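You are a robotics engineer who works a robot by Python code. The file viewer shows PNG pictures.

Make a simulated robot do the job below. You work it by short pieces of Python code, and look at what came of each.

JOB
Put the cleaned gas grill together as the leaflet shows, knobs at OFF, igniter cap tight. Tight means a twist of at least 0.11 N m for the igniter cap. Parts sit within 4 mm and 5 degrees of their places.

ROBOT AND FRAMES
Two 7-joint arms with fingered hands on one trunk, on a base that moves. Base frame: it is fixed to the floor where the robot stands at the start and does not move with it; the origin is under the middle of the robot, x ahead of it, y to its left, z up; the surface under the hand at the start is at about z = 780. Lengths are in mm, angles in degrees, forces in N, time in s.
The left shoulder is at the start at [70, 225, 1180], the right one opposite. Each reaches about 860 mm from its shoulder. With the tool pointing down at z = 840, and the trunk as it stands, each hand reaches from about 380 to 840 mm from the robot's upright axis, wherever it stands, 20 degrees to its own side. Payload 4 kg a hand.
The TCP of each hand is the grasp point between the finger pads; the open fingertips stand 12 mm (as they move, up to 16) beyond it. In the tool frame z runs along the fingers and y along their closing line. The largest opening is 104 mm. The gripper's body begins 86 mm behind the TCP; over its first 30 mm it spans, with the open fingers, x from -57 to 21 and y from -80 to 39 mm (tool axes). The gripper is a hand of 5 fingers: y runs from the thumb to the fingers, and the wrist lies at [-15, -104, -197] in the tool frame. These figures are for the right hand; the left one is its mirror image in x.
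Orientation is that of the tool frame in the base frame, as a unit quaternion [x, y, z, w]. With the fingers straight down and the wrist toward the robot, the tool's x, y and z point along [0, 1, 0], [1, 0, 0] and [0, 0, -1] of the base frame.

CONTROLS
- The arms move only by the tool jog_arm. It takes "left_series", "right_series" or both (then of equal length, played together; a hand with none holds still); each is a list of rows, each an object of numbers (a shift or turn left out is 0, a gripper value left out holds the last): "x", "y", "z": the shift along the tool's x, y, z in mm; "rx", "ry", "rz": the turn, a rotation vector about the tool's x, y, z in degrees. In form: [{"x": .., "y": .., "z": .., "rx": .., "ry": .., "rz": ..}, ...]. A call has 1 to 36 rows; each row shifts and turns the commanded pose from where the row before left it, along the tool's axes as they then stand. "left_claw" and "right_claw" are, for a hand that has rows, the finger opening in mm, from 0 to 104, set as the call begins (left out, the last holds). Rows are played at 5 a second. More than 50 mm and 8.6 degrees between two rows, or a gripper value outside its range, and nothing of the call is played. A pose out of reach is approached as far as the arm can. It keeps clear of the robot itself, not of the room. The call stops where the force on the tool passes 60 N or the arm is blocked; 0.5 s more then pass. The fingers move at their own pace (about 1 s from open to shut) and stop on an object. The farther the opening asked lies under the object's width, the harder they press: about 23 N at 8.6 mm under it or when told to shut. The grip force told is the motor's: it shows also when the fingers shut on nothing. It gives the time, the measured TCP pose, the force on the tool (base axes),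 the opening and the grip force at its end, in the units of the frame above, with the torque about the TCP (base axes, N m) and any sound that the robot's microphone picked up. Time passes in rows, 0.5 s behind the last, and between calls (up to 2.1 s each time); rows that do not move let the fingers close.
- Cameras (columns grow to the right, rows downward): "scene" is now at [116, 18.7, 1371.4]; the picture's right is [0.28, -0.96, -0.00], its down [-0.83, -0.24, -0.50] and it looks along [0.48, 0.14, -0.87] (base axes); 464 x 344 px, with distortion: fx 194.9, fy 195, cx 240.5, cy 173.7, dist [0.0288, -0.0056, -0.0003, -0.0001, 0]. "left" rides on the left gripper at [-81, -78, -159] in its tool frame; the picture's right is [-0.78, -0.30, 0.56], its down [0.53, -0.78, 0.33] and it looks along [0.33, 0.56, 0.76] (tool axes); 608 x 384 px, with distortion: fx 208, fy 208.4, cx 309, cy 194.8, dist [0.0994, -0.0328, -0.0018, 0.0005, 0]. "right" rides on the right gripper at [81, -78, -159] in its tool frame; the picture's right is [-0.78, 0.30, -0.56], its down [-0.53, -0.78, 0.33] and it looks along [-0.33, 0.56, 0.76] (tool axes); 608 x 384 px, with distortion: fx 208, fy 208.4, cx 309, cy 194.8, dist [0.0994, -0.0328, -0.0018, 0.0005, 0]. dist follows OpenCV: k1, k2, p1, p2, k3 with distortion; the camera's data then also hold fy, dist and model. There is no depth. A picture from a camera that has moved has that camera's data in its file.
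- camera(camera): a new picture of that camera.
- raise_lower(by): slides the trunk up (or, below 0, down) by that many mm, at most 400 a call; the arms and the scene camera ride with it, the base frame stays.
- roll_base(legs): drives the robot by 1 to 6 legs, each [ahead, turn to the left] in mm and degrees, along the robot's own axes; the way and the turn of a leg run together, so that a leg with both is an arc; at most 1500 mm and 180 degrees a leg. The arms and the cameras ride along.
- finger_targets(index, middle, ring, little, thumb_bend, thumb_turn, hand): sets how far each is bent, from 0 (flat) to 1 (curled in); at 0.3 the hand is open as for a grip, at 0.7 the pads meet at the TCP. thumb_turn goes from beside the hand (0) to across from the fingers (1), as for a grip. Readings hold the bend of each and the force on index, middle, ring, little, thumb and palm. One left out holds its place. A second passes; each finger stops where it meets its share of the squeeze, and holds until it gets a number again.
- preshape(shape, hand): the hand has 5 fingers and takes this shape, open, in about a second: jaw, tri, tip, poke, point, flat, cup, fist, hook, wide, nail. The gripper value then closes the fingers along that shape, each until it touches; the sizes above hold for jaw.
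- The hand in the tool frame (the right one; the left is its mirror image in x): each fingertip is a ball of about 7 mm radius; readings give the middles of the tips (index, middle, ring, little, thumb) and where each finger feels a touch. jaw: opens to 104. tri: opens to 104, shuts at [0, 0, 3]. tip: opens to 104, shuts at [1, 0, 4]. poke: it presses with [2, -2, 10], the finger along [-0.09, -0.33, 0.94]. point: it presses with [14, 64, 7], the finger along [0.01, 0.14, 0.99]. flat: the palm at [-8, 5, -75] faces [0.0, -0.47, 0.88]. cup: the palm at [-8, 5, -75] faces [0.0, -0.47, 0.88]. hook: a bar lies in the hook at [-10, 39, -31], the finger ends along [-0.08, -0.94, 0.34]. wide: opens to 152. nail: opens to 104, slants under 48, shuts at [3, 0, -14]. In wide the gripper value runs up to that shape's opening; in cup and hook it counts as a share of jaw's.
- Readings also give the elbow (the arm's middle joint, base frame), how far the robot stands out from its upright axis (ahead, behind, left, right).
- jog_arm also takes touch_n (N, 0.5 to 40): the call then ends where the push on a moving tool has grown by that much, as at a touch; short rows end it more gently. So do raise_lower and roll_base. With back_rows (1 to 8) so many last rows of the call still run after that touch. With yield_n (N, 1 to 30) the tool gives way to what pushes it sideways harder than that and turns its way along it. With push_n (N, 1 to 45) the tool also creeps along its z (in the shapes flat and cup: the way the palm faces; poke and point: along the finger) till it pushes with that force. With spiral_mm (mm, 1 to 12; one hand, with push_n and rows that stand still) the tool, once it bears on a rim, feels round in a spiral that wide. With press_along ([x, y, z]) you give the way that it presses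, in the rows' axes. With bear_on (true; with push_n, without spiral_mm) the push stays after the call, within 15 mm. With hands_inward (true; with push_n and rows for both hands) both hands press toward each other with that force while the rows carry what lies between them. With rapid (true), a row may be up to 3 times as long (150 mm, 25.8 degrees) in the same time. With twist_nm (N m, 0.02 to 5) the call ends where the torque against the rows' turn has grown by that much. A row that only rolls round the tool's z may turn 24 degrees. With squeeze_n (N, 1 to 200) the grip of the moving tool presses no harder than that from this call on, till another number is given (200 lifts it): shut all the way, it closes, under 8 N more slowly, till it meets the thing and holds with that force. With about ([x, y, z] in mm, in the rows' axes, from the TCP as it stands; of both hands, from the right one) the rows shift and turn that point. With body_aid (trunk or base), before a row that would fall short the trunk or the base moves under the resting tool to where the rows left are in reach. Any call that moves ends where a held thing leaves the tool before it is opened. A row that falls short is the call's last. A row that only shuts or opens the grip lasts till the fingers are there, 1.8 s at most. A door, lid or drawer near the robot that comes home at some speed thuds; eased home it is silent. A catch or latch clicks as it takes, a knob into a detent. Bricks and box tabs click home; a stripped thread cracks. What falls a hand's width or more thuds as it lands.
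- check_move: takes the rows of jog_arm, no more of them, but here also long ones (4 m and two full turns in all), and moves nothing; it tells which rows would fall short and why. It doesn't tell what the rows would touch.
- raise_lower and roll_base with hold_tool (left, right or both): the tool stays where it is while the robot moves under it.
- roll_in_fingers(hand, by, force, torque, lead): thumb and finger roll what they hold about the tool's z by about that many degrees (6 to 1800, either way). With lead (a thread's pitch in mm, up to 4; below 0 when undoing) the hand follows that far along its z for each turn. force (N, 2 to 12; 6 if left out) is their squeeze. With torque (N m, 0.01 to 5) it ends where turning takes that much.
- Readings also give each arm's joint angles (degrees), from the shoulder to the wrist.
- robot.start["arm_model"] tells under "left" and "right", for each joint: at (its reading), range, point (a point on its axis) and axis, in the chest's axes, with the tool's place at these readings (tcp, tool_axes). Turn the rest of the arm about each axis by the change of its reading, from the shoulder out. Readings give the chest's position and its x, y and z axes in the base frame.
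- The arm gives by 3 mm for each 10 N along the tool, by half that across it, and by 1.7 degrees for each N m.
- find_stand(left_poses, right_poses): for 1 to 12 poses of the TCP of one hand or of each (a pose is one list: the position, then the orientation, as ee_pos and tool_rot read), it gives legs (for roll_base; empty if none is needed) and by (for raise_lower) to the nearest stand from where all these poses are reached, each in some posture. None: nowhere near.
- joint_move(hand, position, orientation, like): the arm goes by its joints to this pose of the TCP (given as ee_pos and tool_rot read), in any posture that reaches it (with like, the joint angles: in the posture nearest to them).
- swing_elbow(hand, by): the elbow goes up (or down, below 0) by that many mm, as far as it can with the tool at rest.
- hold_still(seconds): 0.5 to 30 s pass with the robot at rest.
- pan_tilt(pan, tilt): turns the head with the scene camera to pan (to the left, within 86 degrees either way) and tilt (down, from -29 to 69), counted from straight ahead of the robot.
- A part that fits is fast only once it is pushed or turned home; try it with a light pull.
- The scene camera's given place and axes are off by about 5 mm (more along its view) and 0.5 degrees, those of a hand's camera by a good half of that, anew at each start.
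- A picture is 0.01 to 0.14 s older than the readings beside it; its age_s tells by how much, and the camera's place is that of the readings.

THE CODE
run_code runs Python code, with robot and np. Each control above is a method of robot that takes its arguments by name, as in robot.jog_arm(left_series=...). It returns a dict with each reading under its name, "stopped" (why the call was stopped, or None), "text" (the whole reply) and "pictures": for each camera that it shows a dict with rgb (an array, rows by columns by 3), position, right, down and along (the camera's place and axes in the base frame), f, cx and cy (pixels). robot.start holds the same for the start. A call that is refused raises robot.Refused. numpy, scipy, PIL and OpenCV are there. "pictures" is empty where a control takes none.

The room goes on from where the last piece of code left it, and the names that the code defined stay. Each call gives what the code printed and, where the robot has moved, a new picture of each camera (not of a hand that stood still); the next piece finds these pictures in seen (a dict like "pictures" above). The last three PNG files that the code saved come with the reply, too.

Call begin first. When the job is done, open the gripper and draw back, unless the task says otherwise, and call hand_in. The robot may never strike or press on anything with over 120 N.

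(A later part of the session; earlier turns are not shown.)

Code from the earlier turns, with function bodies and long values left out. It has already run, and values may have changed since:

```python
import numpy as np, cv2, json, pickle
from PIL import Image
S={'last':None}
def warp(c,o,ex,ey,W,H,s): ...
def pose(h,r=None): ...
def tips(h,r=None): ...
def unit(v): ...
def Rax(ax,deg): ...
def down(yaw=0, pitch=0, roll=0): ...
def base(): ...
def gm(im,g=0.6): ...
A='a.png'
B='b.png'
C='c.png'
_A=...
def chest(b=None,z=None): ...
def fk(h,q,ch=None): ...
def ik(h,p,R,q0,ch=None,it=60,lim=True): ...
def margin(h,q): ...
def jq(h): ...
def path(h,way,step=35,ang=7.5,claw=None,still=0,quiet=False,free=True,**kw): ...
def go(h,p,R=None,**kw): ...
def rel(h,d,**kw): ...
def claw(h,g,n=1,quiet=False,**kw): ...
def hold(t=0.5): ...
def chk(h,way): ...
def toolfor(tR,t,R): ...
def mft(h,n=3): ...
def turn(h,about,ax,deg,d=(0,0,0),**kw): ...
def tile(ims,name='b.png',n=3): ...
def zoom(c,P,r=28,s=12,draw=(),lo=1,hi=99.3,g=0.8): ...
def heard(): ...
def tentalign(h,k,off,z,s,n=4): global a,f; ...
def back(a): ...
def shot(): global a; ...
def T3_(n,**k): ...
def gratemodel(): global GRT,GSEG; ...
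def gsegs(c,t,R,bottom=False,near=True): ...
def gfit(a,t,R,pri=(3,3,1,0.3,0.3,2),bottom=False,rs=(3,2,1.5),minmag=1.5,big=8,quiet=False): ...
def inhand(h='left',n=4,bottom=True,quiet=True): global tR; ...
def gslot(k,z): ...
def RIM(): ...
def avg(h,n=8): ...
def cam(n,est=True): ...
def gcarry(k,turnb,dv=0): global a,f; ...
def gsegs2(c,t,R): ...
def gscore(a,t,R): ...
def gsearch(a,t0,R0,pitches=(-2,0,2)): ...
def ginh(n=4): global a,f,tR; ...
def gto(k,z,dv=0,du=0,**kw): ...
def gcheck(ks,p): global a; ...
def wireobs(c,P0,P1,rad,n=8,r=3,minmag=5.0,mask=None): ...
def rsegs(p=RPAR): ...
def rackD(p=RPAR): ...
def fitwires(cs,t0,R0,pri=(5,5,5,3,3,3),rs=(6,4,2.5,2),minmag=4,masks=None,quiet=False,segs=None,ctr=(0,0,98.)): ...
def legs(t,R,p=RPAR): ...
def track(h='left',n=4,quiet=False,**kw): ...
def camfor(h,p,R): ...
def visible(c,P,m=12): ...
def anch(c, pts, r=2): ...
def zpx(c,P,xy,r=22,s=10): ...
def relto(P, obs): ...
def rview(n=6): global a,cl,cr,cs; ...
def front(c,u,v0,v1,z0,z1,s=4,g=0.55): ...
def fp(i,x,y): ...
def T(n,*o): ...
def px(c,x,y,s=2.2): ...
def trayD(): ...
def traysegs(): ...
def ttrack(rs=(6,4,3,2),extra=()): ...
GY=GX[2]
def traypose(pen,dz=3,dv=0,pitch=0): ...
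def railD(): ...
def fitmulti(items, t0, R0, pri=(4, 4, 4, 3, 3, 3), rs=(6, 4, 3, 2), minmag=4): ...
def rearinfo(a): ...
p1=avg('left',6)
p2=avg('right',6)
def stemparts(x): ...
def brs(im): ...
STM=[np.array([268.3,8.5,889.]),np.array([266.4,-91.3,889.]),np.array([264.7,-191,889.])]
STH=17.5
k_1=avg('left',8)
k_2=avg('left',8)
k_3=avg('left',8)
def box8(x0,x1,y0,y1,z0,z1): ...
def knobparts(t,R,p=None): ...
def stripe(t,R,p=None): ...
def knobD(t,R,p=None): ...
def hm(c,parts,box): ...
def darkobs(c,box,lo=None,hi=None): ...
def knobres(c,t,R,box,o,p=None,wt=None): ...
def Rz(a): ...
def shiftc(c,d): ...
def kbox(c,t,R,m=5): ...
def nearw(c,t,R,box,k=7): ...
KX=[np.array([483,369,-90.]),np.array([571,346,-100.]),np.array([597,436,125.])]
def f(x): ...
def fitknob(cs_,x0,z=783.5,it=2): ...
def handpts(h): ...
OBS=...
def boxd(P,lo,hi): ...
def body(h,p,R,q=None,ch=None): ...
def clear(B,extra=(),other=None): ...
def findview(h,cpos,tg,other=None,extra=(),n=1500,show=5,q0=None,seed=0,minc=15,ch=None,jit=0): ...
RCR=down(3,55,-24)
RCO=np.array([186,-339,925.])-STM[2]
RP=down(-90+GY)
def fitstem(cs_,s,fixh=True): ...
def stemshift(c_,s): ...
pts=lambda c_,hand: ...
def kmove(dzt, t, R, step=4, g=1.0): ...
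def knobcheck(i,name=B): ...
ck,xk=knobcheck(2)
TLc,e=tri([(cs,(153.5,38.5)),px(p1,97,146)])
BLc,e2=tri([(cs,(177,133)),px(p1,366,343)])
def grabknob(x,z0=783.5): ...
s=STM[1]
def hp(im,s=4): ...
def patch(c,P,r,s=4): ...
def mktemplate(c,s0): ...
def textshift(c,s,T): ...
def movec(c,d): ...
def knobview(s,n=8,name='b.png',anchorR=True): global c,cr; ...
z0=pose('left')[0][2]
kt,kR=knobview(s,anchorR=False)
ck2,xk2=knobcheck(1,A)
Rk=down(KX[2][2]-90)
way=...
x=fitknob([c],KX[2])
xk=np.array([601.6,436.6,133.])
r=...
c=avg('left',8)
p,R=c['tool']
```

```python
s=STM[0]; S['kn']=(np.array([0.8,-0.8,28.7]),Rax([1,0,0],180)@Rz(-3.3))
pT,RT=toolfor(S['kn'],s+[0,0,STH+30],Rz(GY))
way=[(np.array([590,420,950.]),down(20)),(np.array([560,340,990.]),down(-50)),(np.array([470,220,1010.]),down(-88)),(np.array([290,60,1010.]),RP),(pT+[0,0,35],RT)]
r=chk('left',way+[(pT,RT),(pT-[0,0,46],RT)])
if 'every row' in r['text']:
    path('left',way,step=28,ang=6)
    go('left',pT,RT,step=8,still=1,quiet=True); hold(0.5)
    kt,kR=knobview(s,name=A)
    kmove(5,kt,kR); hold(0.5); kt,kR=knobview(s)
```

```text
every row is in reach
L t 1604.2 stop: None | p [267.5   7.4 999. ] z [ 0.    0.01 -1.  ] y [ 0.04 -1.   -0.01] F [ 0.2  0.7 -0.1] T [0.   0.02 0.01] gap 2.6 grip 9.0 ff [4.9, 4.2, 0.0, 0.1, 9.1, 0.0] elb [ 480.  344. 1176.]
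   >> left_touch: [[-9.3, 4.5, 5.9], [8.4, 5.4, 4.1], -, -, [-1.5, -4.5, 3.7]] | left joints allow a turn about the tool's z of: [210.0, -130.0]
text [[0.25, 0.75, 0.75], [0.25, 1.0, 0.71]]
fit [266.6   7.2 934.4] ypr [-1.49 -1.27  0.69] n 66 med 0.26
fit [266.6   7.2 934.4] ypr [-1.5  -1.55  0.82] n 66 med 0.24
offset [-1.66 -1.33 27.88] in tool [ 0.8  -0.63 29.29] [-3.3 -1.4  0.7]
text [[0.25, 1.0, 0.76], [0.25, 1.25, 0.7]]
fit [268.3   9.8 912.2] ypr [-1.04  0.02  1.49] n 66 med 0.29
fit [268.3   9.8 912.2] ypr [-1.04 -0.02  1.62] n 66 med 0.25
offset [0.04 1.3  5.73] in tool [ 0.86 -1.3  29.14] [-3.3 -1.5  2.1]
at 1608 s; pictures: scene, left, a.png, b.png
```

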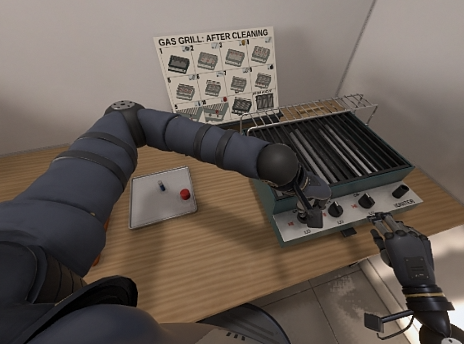

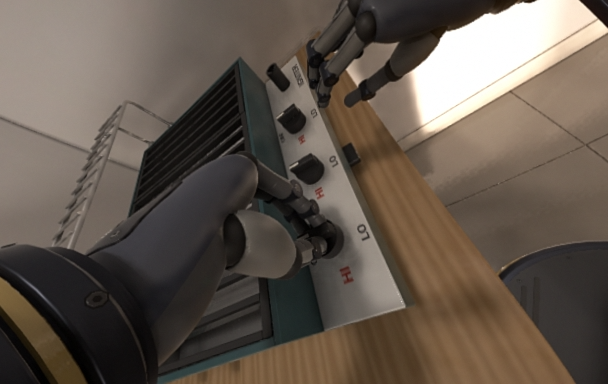

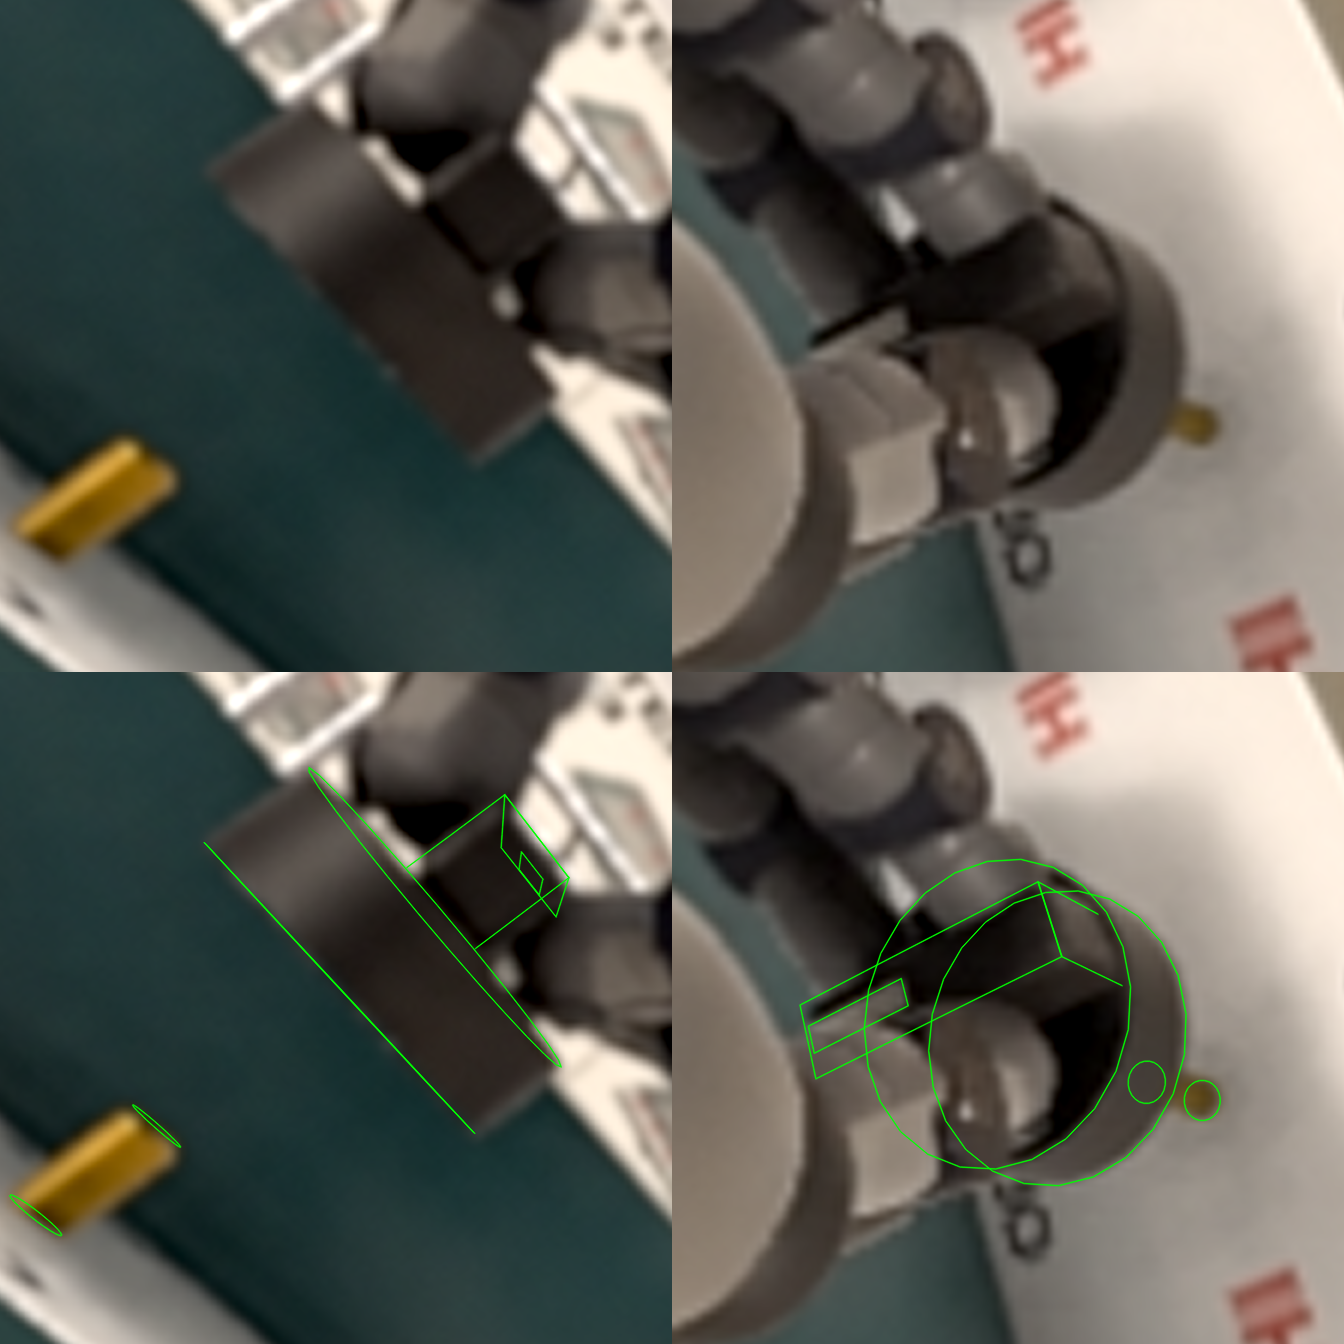

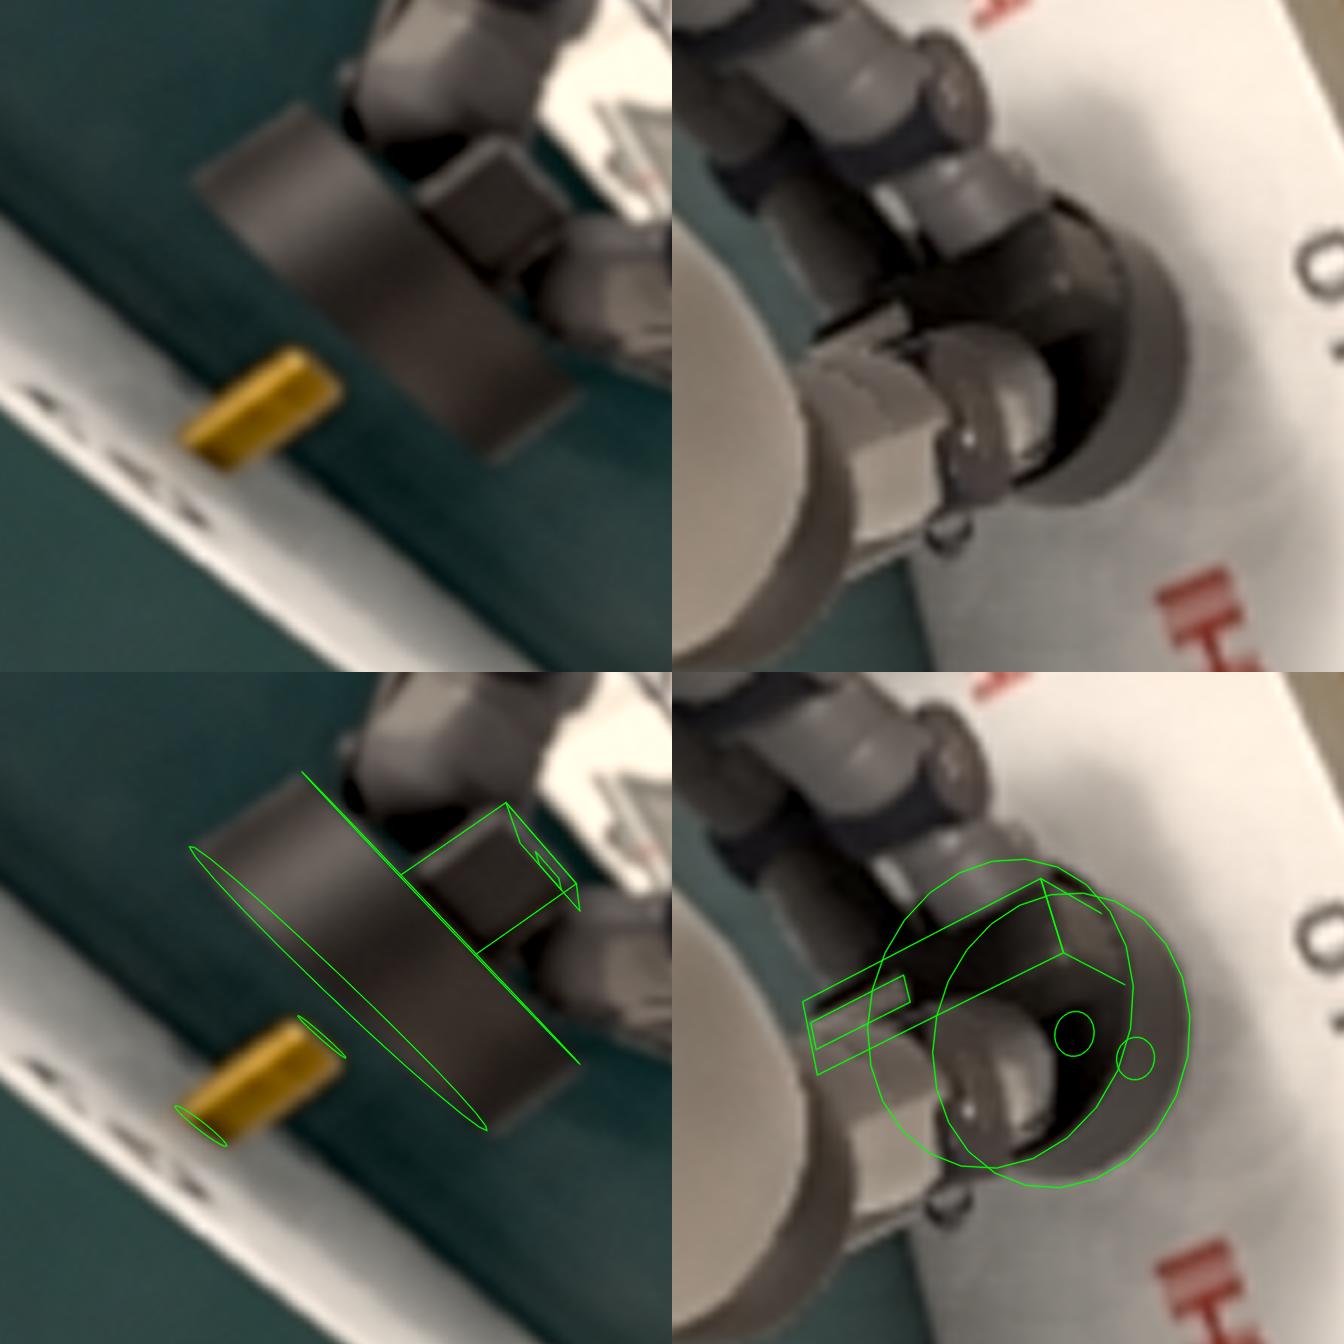

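```python
turn('left',kt,[1,0,0],-0.7,d=(0,-1.1,-2),step=2,free=False)
hold(0.5); kt,kR=knobview(s,name=A)
off=(kt-s)[:2]; z0=pose('left')[0][2]
if np.linalg.norm(off)<1.6:
    rel('left',np.r_[-0.6*off,-1.5],step=2,free=False,quiet=True)
    r=rel('left',[0,0,-21],step=1.5,touch_n=4,free=False); F,Tq=mft('left',2); heard()
print('went',z0-pose('left')[0][2])
kt,kR=knobview(s,anchorR=False)
```

```text
L t 1608.7 stop: None | p [269.    8.8 940.6] z [-0.03 -0.02 -1.  ] y [ 0.04 -1.    0.02] F [ 0.2 -0.5 -0.4] T [-0.01  0.    0.03] gap 3.5 grip 9.1 ff [5.5, 4.0, 0.0, 0.1, 9.5, 0.0] elb [ 479.  361. 1133.]
   >> left_touch: [[-9.4, 4.3, 3.0], [8.3, 6.1, 4.3], -, -, [-1.2, -5.4, 3.1]] | left joints allow a turn about the tool's z of: [210.0, -120.0]
text [[0.75, 0.5, 0.77], [0.75, 0.75, 0.7]]
fit [268.3   9.4 910.9] ypr [-1.16  0.31  0.61] n 66 med 0.26
fit [268.2   9.4 911. ] ypr [-1.16  0.34  0.54] n 66 med 0.24
offset [-0.06  0.85  4.46] in tool [ 0.82 -1.17 29.14] [-3.3 -1.3  1.9]
L t 1613.4 stop: stopped in row 14 (left hand): the force on the tool changed by as much as was asked; the commanded pose now lies on the row's line, as far along as the tool got | p [268.7   8.6 920.9] z [-0.03 -0.02 -1.  ] y [ 0.04 -1.    0.02] F [0.5 0.3 2.4] T [ 0.01  0.01 -0.01] gap 4.6 grip 8.5 ff [5.5, 3.6, 0.0, 0.1, 10.5, 0.0] elb [ 476.  363. 1120.]
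   >> left_touch: [[-9.1, 3.8, 4.0], [9.5, 4.1, 3.2], -, -, [-0.9, -6.2, 2.9]] | left joints allow a turn about the tool's z of: [210.0, -120.0] | heard: snap | stopped in row 14 (left hand): the force on the tool changed by as much as was asked; the commanded pose now lies on the row's line, as far along as the tool got
  F [0.65 1.33 2.77] T [-0.03 -0.    0.01] p [268.6   8.7 920.8] cmd [268.7   8.6 920.9]
went 19.800000000000068
text [[0.0, 0.0, 0.76], [0.0, 0.25, 0.65]]
fit [268.5   8.6 892. ] ypr [-1.14  0.07  0.68] n 66 med 0.2
fit [268.5   8.7 892. ] ypr [-1.13 -0.08  0.75] n 66 med 0.23
offset [  0.24   0.16 -14.52] in tool [ 1.43 -1.42 28.93] [-3.3 -1.8  2.2]
at 1614 s; pictures: scene, left, a.png, b.png
```

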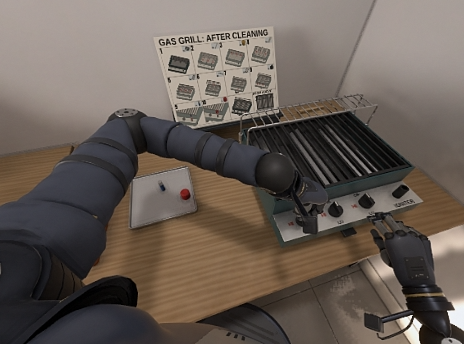

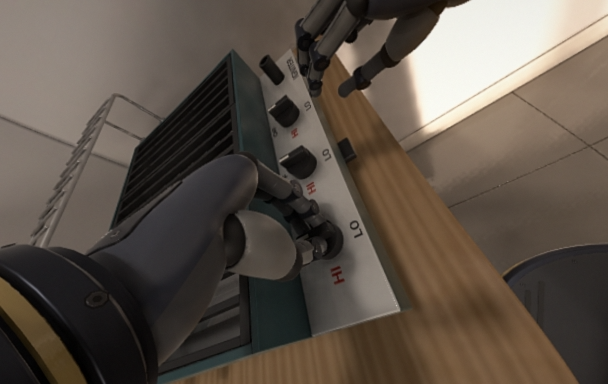

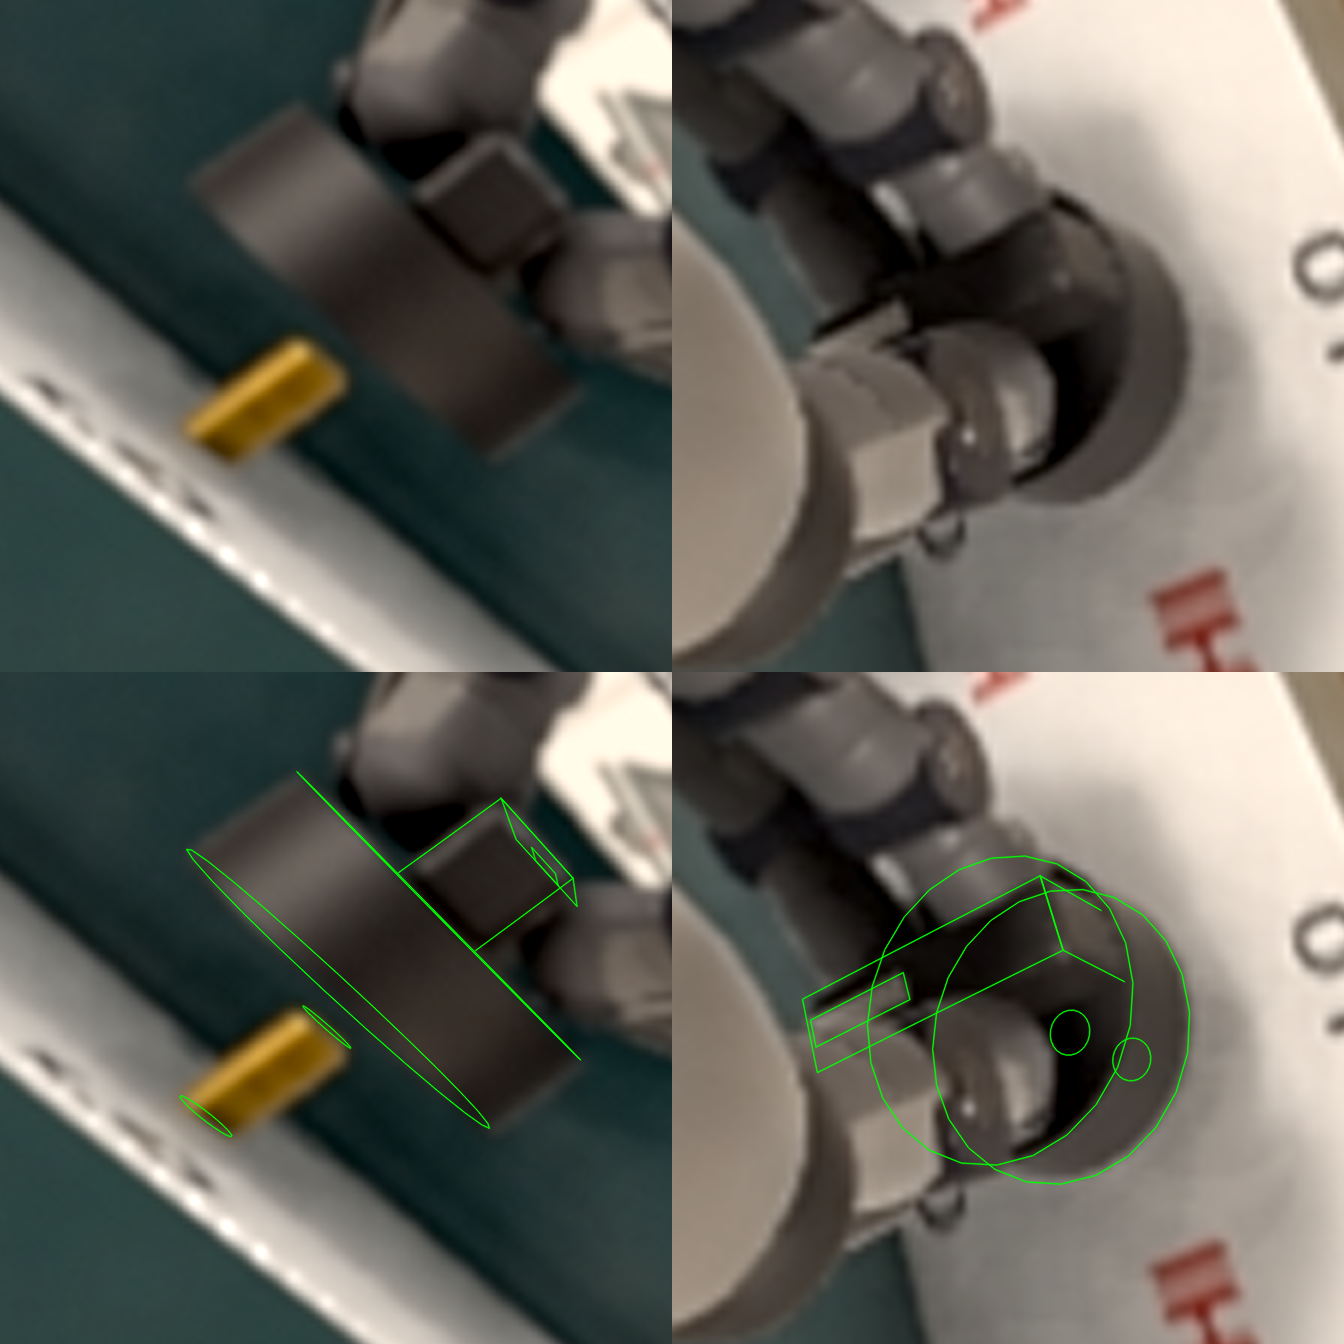

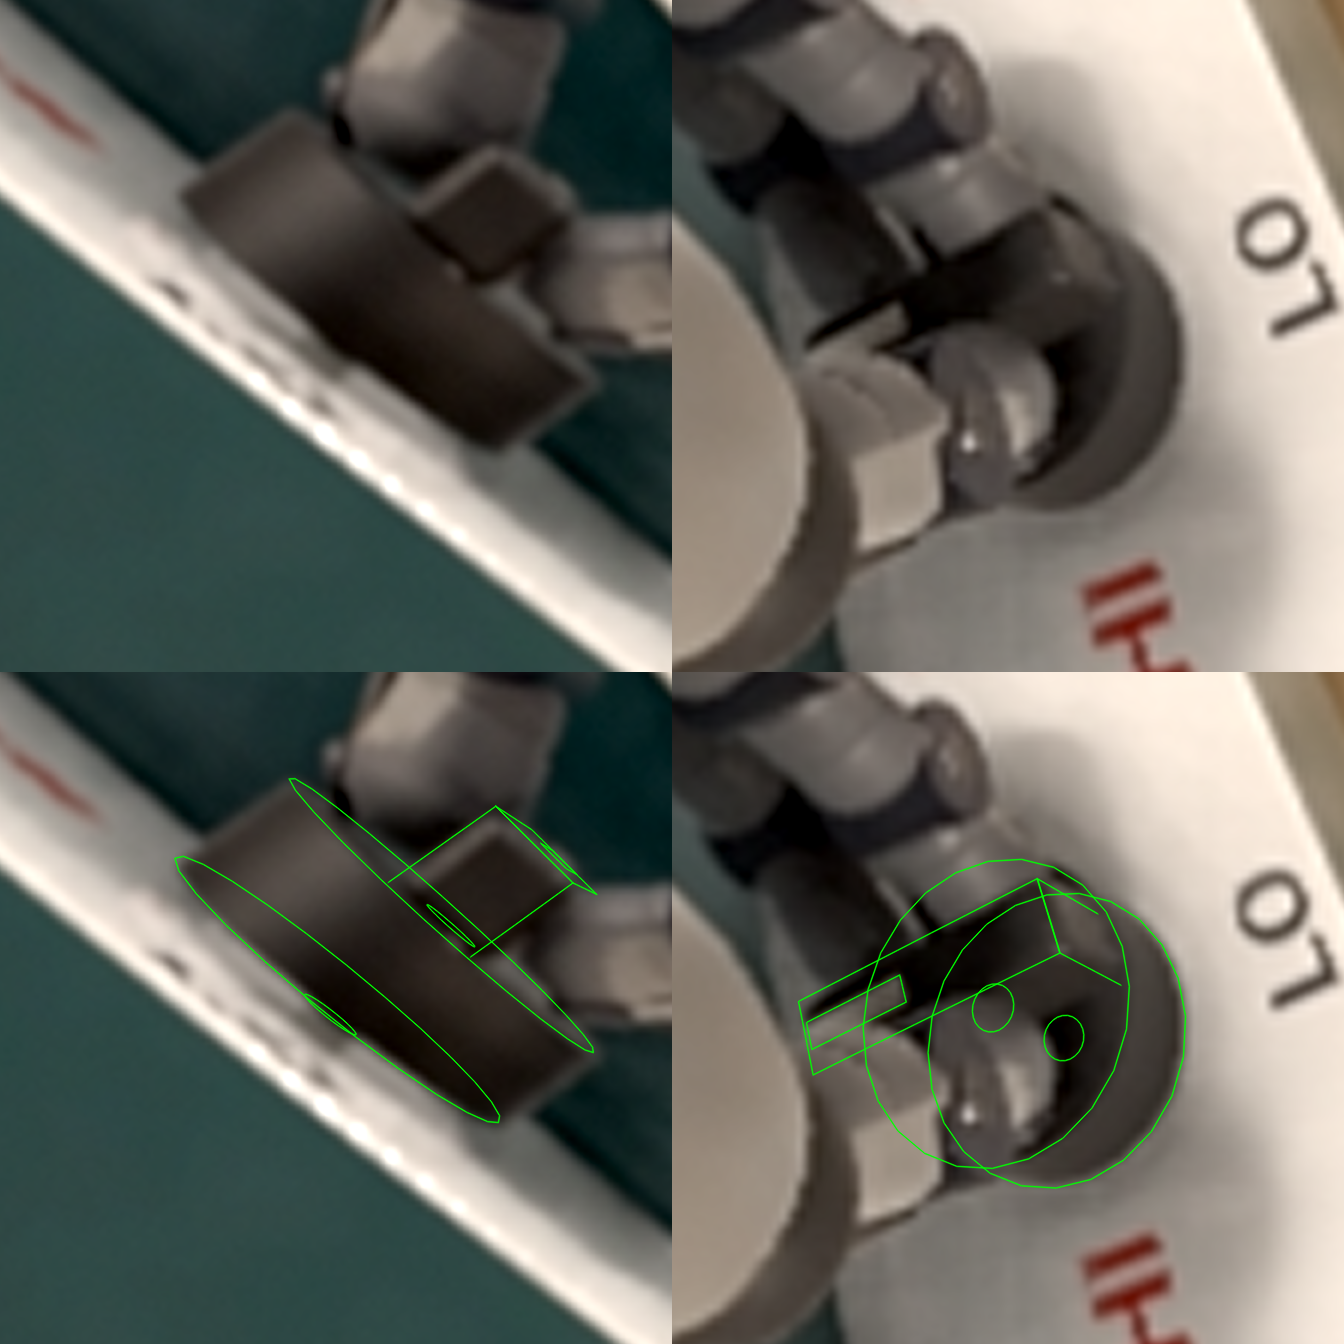

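```python
r=rel('left',[0,0,3],step=0.8,free=False,quiet=True); F,Tq=mft('left',2); heard()
claw('left',24,n=3,quiet=True)
rel('left',[0,0,25],step=6,quiet=True); rel('left',[-10,0,45],step=15,quiet=True)
ck3,xk3=knobcheck(0,A)
OBS.append(((250,-10,889),(287,27,922)))
IG=np.array([263.,-302,889.])
tile([zoom(ck,IG+[0,0,25],45,6.67)[:600,:600],zoom(ck2,IG+[0,0,25],45,6.67)[:600,:600]],B,2)
# leaflet steps 9 and 10, rectified
ex=np.array([0,-1.,0]); ey=unit(BLc-TLc); print(np.linalg.norm(BLc-TLc))
Image.fromarray(gm(warp(k_3,TLc+ey*195,ex,ey,220,100,6),0.7)).save(C)
```

```text
F [-0.4   2.75 -0.72] T [ 0.01 -0.01  0.01] p [268.7   8.3 921.2] cmd [268.7   8.6 923.9]
knob [268.1   9.5   2.2] 22.2
295.88401682674356
at 1623 s; pictures: scene, left, a.png, b.png, c.png
```

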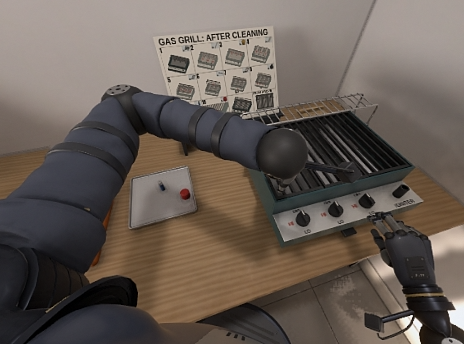

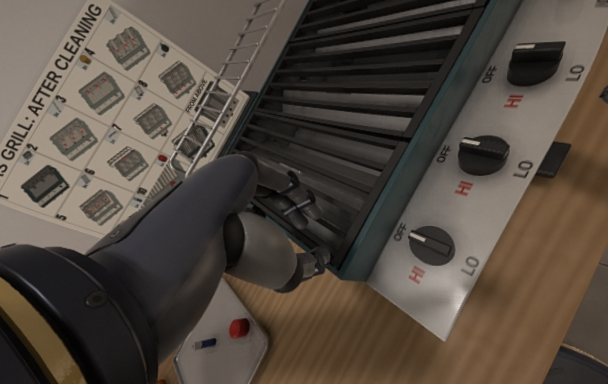

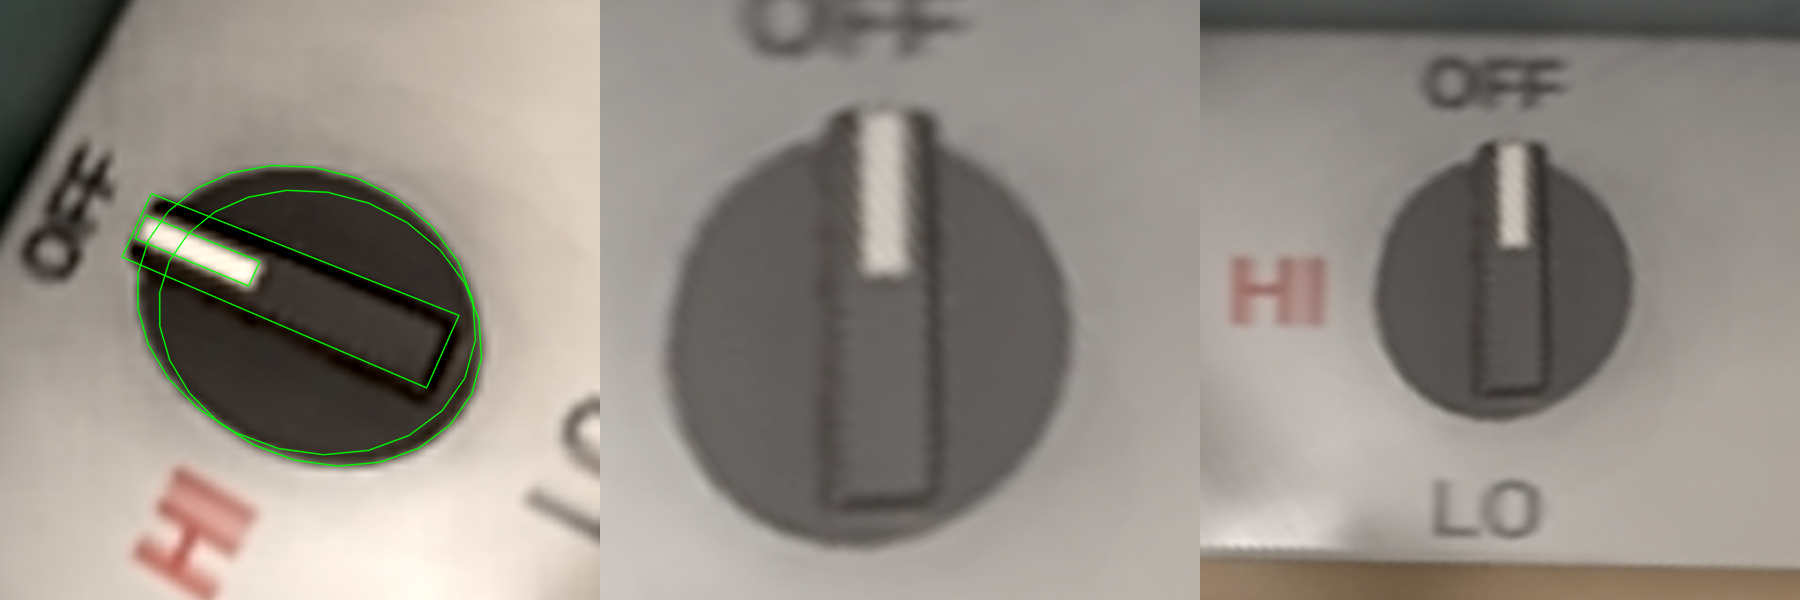

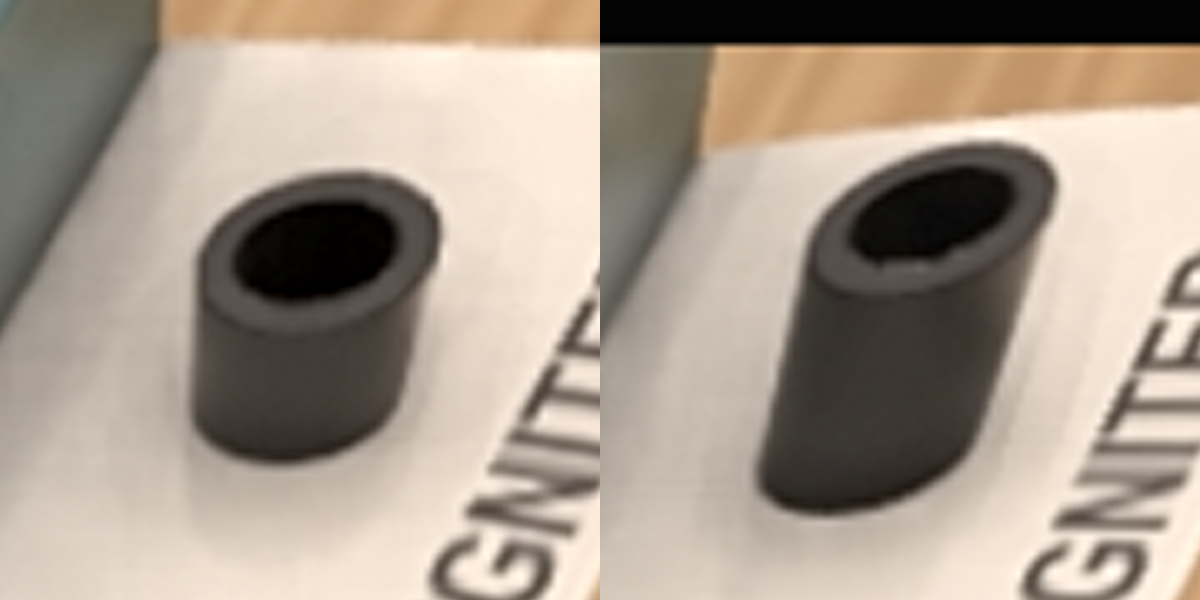

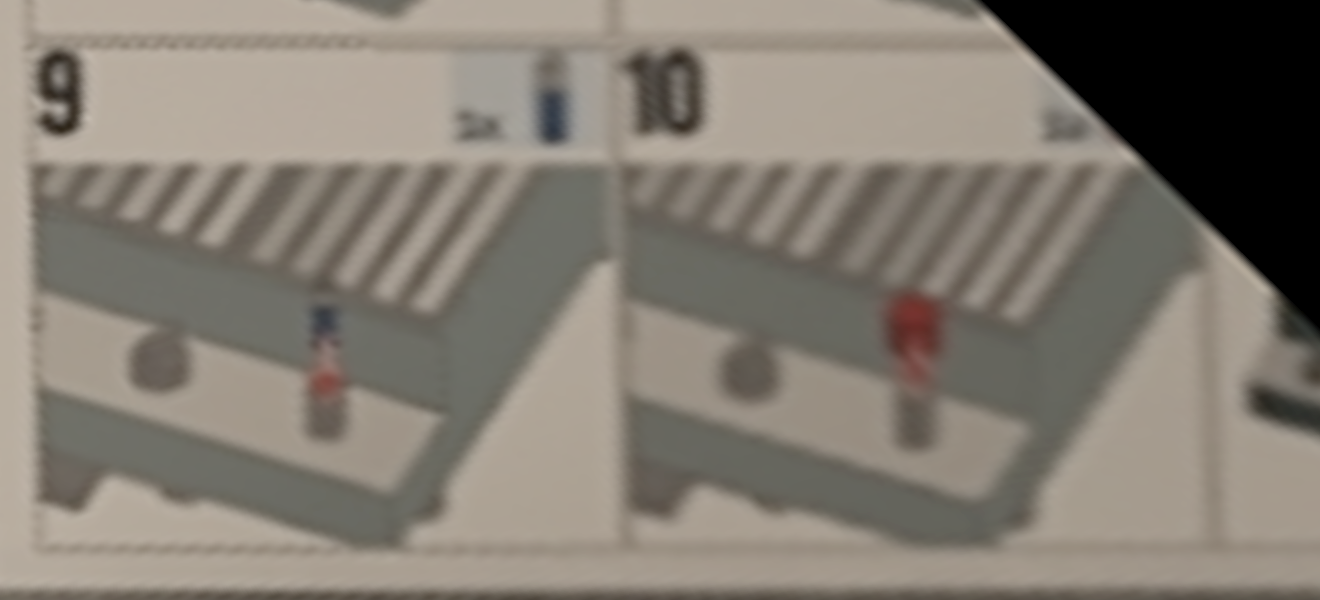

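```python
import inspect, glob
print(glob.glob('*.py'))
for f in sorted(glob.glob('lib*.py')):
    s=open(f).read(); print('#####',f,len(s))
print(base(), pose('left')[0], pose('right')[0])
```

```text
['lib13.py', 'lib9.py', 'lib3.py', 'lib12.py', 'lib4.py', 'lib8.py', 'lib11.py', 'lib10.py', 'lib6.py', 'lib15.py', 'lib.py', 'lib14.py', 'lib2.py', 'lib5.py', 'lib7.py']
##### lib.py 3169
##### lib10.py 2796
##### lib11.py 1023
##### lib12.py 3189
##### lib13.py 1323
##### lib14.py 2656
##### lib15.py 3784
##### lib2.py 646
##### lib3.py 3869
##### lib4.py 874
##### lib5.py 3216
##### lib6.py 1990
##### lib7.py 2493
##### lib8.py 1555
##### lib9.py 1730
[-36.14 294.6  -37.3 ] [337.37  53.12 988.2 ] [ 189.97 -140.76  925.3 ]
at 1623 s; pictures: none, as the robot has not moved
```

```python
import dis
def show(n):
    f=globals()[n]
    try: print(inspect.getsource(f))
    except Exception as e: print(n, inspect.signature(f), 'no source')
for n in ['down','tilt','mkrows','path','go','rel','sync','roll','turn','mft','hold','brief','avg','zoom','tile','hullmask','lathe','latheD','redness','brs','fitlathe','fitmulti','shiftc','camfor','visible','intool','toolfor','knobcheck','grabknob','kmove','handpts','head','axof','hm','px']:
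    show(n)
```

```text
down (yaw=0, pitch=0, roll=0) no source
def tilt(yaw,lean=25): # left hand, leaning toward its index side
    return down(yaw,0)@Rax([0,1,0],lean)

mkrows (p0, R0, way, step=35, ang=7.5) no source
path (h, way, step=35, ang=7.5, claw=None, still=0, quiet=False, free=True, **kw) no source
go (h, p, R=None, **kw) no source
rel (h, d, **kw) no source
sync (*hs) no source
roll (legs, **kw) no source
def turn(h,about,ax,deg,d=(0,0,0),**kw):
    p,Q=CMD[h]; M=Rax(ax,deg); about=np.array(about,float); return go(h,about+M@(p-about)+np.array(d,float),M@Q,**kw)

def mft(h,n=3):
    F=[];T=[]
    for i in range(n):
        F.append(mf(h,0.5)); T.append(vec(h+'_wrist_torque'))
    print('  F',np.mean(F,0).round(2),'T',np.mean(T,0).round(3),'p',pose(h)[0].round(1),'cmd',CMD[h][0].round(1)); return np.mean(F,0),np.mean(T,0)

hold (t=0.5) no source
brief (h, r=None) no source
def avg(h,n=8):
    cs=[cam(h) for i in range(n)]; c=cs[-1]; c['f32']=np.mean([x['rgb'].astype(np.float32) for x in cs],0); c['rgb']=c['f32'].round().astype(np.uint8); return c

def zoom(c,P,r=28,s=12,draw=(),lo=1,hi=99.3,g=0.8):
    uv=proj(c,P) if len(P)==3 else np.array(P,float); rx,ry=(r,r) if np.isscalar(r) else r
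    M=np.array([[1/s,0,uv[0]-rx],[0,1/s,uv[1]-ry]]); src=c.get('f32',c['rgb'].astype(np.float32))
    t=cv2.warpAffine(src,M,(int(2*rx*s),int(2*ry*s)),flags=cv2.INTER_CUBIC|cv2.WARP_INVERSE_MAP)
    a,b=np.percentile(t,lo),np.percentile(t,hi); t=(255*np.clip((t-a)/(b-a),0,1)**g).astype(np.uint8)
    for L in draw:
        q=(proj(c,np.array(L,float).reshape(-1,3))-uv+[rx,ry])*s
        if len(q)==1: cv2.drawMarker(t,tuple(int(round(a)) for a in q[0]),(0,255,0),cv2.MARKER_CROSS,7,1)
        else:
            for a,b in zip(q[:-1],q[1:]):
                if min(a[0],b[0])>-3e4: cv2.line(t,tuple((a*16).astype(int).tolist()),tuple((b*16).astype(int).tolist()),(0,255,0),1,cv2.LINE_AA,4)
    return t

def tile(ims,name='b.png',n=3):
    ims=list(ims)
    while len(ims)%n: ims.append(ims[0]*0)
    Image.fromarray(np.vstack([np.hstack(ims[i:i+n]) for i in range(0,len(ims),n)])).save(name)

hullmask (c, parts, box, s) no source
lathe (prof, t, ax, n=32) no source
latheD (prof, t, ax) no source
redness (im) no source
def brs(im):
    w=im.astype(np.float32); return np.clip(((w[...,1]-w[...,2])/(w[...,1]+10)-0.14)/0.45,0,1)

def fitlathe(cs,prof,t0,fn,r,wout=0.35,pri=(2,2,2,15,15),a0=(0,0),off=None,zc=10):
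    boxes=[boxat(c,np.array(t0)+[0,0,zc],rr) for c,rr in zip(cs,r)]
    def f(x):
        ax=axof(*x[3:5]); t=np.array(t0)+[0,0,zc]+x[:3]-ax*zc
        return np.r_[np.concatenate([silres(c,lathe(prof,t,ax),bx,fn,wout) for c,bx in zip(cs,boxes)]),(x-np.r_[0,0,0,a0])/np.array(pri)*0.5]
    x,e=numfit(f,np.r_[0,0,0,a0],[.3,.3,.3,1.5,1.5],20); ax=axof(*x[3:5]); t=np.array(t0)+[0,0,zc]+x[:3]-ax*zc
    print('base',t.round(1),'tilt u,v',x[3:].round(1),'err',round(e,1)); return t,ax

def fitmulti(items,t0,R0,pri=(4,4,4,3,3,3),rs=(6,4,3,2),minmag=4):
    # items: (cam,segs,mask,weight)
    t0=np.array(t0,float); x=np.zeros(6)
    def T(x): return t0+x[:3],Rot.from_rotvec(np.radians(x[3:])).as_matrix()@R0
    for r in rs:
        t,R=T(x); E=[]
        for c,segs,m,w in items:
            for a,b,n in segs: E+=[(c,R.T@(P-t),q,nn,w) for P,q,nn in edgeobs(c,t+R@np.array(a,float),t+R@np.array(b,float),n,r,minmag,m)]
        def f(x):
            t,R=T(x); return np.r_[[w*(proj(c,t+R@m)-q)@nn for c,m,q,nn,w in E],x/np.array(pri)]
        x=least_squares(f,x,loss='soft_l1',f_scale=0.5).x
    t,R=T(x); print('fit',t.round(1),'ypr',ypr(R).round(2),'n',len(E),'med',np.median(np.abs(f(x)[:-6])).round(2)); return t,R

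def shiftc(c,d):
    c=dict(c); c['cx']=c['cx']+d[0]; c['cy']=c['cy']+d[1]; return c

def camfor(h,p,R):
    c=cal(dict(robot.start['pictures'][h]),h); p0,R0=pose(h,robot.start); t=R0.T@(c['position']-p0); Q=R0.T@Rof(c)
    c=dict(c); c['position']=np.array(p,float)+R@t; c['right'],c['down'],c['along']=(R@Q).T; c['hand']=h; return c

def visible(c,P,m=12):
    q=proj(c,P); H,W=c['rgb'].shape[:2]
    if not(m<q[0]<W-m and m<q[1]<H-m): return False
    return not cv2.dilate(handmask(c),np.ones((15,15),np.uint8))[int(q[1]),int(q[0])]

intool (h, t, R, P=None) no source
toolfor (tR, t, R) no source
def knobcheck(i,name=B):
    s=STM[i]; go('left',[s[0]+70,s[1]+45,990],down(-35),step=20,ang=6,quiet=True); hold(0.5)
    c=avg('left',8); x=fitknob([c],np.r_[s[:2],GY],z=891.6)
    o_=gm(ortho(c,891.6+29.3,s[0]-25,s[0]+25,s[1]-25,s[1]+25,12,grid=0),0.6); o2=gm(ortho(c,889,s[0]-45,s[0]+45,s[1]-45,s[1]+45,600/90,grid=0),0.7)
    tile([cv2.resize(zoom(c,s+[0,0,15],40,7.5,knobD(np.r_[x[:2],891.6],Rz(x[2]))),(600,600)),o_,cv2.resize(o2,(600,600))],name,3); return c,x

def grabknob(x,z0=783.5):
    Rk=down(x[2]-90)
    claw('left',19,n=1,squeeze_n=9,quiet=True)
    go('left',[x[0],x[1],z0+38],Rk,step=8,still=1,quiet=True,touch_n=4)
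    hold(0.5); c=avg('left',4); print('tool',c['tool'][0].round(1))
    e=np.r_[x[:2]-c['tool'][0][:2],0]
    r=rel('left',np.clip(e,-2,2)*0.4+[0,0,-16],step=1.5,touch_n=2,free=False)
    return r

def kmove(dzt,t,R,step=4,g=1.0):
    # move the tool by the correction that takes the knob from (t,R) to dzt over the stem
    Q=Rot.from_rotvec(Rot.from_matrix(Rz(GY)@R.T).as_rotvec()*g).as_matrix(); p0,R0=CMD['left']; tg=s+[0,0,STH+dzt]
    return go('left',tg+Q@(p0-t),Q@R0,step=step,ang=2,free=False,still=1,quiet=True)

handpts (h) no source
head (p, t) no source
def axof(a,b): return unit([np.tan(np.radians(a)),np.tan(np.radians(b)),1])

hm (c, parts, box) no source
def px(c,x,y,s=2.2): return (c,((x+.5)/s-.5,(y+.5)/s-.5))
at 1623 s; pictures: none, as the robot has not moved
```

```python
IG=np.array([263,-302,931.])
print(jq('left').round(),jq('right').round()); print(_A['left']['rg'])
def reach(h,p,R,b,q0s):
    best=None
    for q0 in q0s:
        q,ok=ik(h,np.array(p,float),R,q0,chest(b))
        if ok and (best is None or margin(h,q).min()>margin(h,best).min()): best=q
    return best
ql,qr=jq('left'),jq('right')
for b in [(-36,294.5,-55),(10,235,-52),(28,246,-37.4),(-36,180,-37.4),(0,150,-37.4),(-36,100,-37.4),(20,200,-50)]:
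    b=np.array(b,float); s=''
    for y in (-135,-110,-90,-60,-35,-10):
        q=reach('left',IG+[0,0,15],down(y),b,[ql]); s+=' %3s'%('--' if q is None else int(margin('left',q).min()))
    s+=' | '
    for y in (-90,-60,-30,0,30):
        q=reach('left',[580,392,825],down(y),b,[ql]); s+=' %3s'%('--' if q is None else int(margin('left',q).min()))
    q=reach('right',np.r_[IG[:2],889]+RCO+[0,0,20],RCR,b,[qr])
    print(b,s,'| R',None if q is None else (q.round(),int(margin('right',q).min()),fk('right',q,chest(b))[2][3].round()))
tile([zoom(c_,IG+[0,0,-15],30,7) for c_ in (ck,ck2,p1,p2)],A,4)
tile([zoom(c_,[579,392,810],40,5) for c_ in (k_1,k_2,k_3)]+[zoom(c_,[521.6,314,797],40,5) for c_ in (k_1,k_2,k_3)],B,3)
```

```text
[  87.   26.  -86.  126.   53. -101.   98.] [-28.  13.  10. 132.  80. -22. -74.]
[[ -66.  170.]
 [ -23.  147.]
 [-147.  147.]
 [   2.  144.]
 [-164.  164.]
 [-115.  115.]
 [-172.  172.]]
[-36.  294.5 -55. ]   18  26  26  20  11  -- |   29  31  24  18  19 | R (array([ 35.,  22.,  -3.,  63., 107., -46., -96.]), 44, array([-170., -118.,  938.]))
[ 10. 235. -52.]   26  29  28  21  13   3 |   29  27  20  13  12 | R (array([ 16.,  28.,   4.,  86., 107., -42., -86.]), 51, array([-187., -133.,  905.]))
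[ 28.  246.  -37.4]   --   2   3  --  --  -- |   35  27  18  12  13 | R (array([ -6.,  35.,  28.,  93., 117., -43., -89.]), 47, array([-180., -127.,  914.]))
[-36.  180.  -37.4]   15  20  20  15   7  -- |   25  34  34  26  25 | R (array([ -5.,  27.,  22., 105., 100., -36., -78.]), 38, array([-219., -160.,  887.]))
[  0.  150.  -37.4]   20  23  22  16   8  -- |   26  30  30  21  19 | R (array([-16.,  28.,  25., 112., 106., -33., -81.]), 31, array([-229., -165.,  898.]))
[-36.  100.  -37.4]   31  34  33  26  19   5 |   21  32  35  32  29 | R (array([-16.,  23.,  19., 120.,  91., -29., -71.]), 24, array([-248., -188.,  883.]))
[ 20. 200. -50.]   29  31  29  22  14   6 |   29  27  20  14  11 | R (array([  7.,  29.,   9.,  96., 105., -40., -83.]), 47, array([-197., -142.,  895.]))
at 1623 s; pictures: a.png, b.png
```

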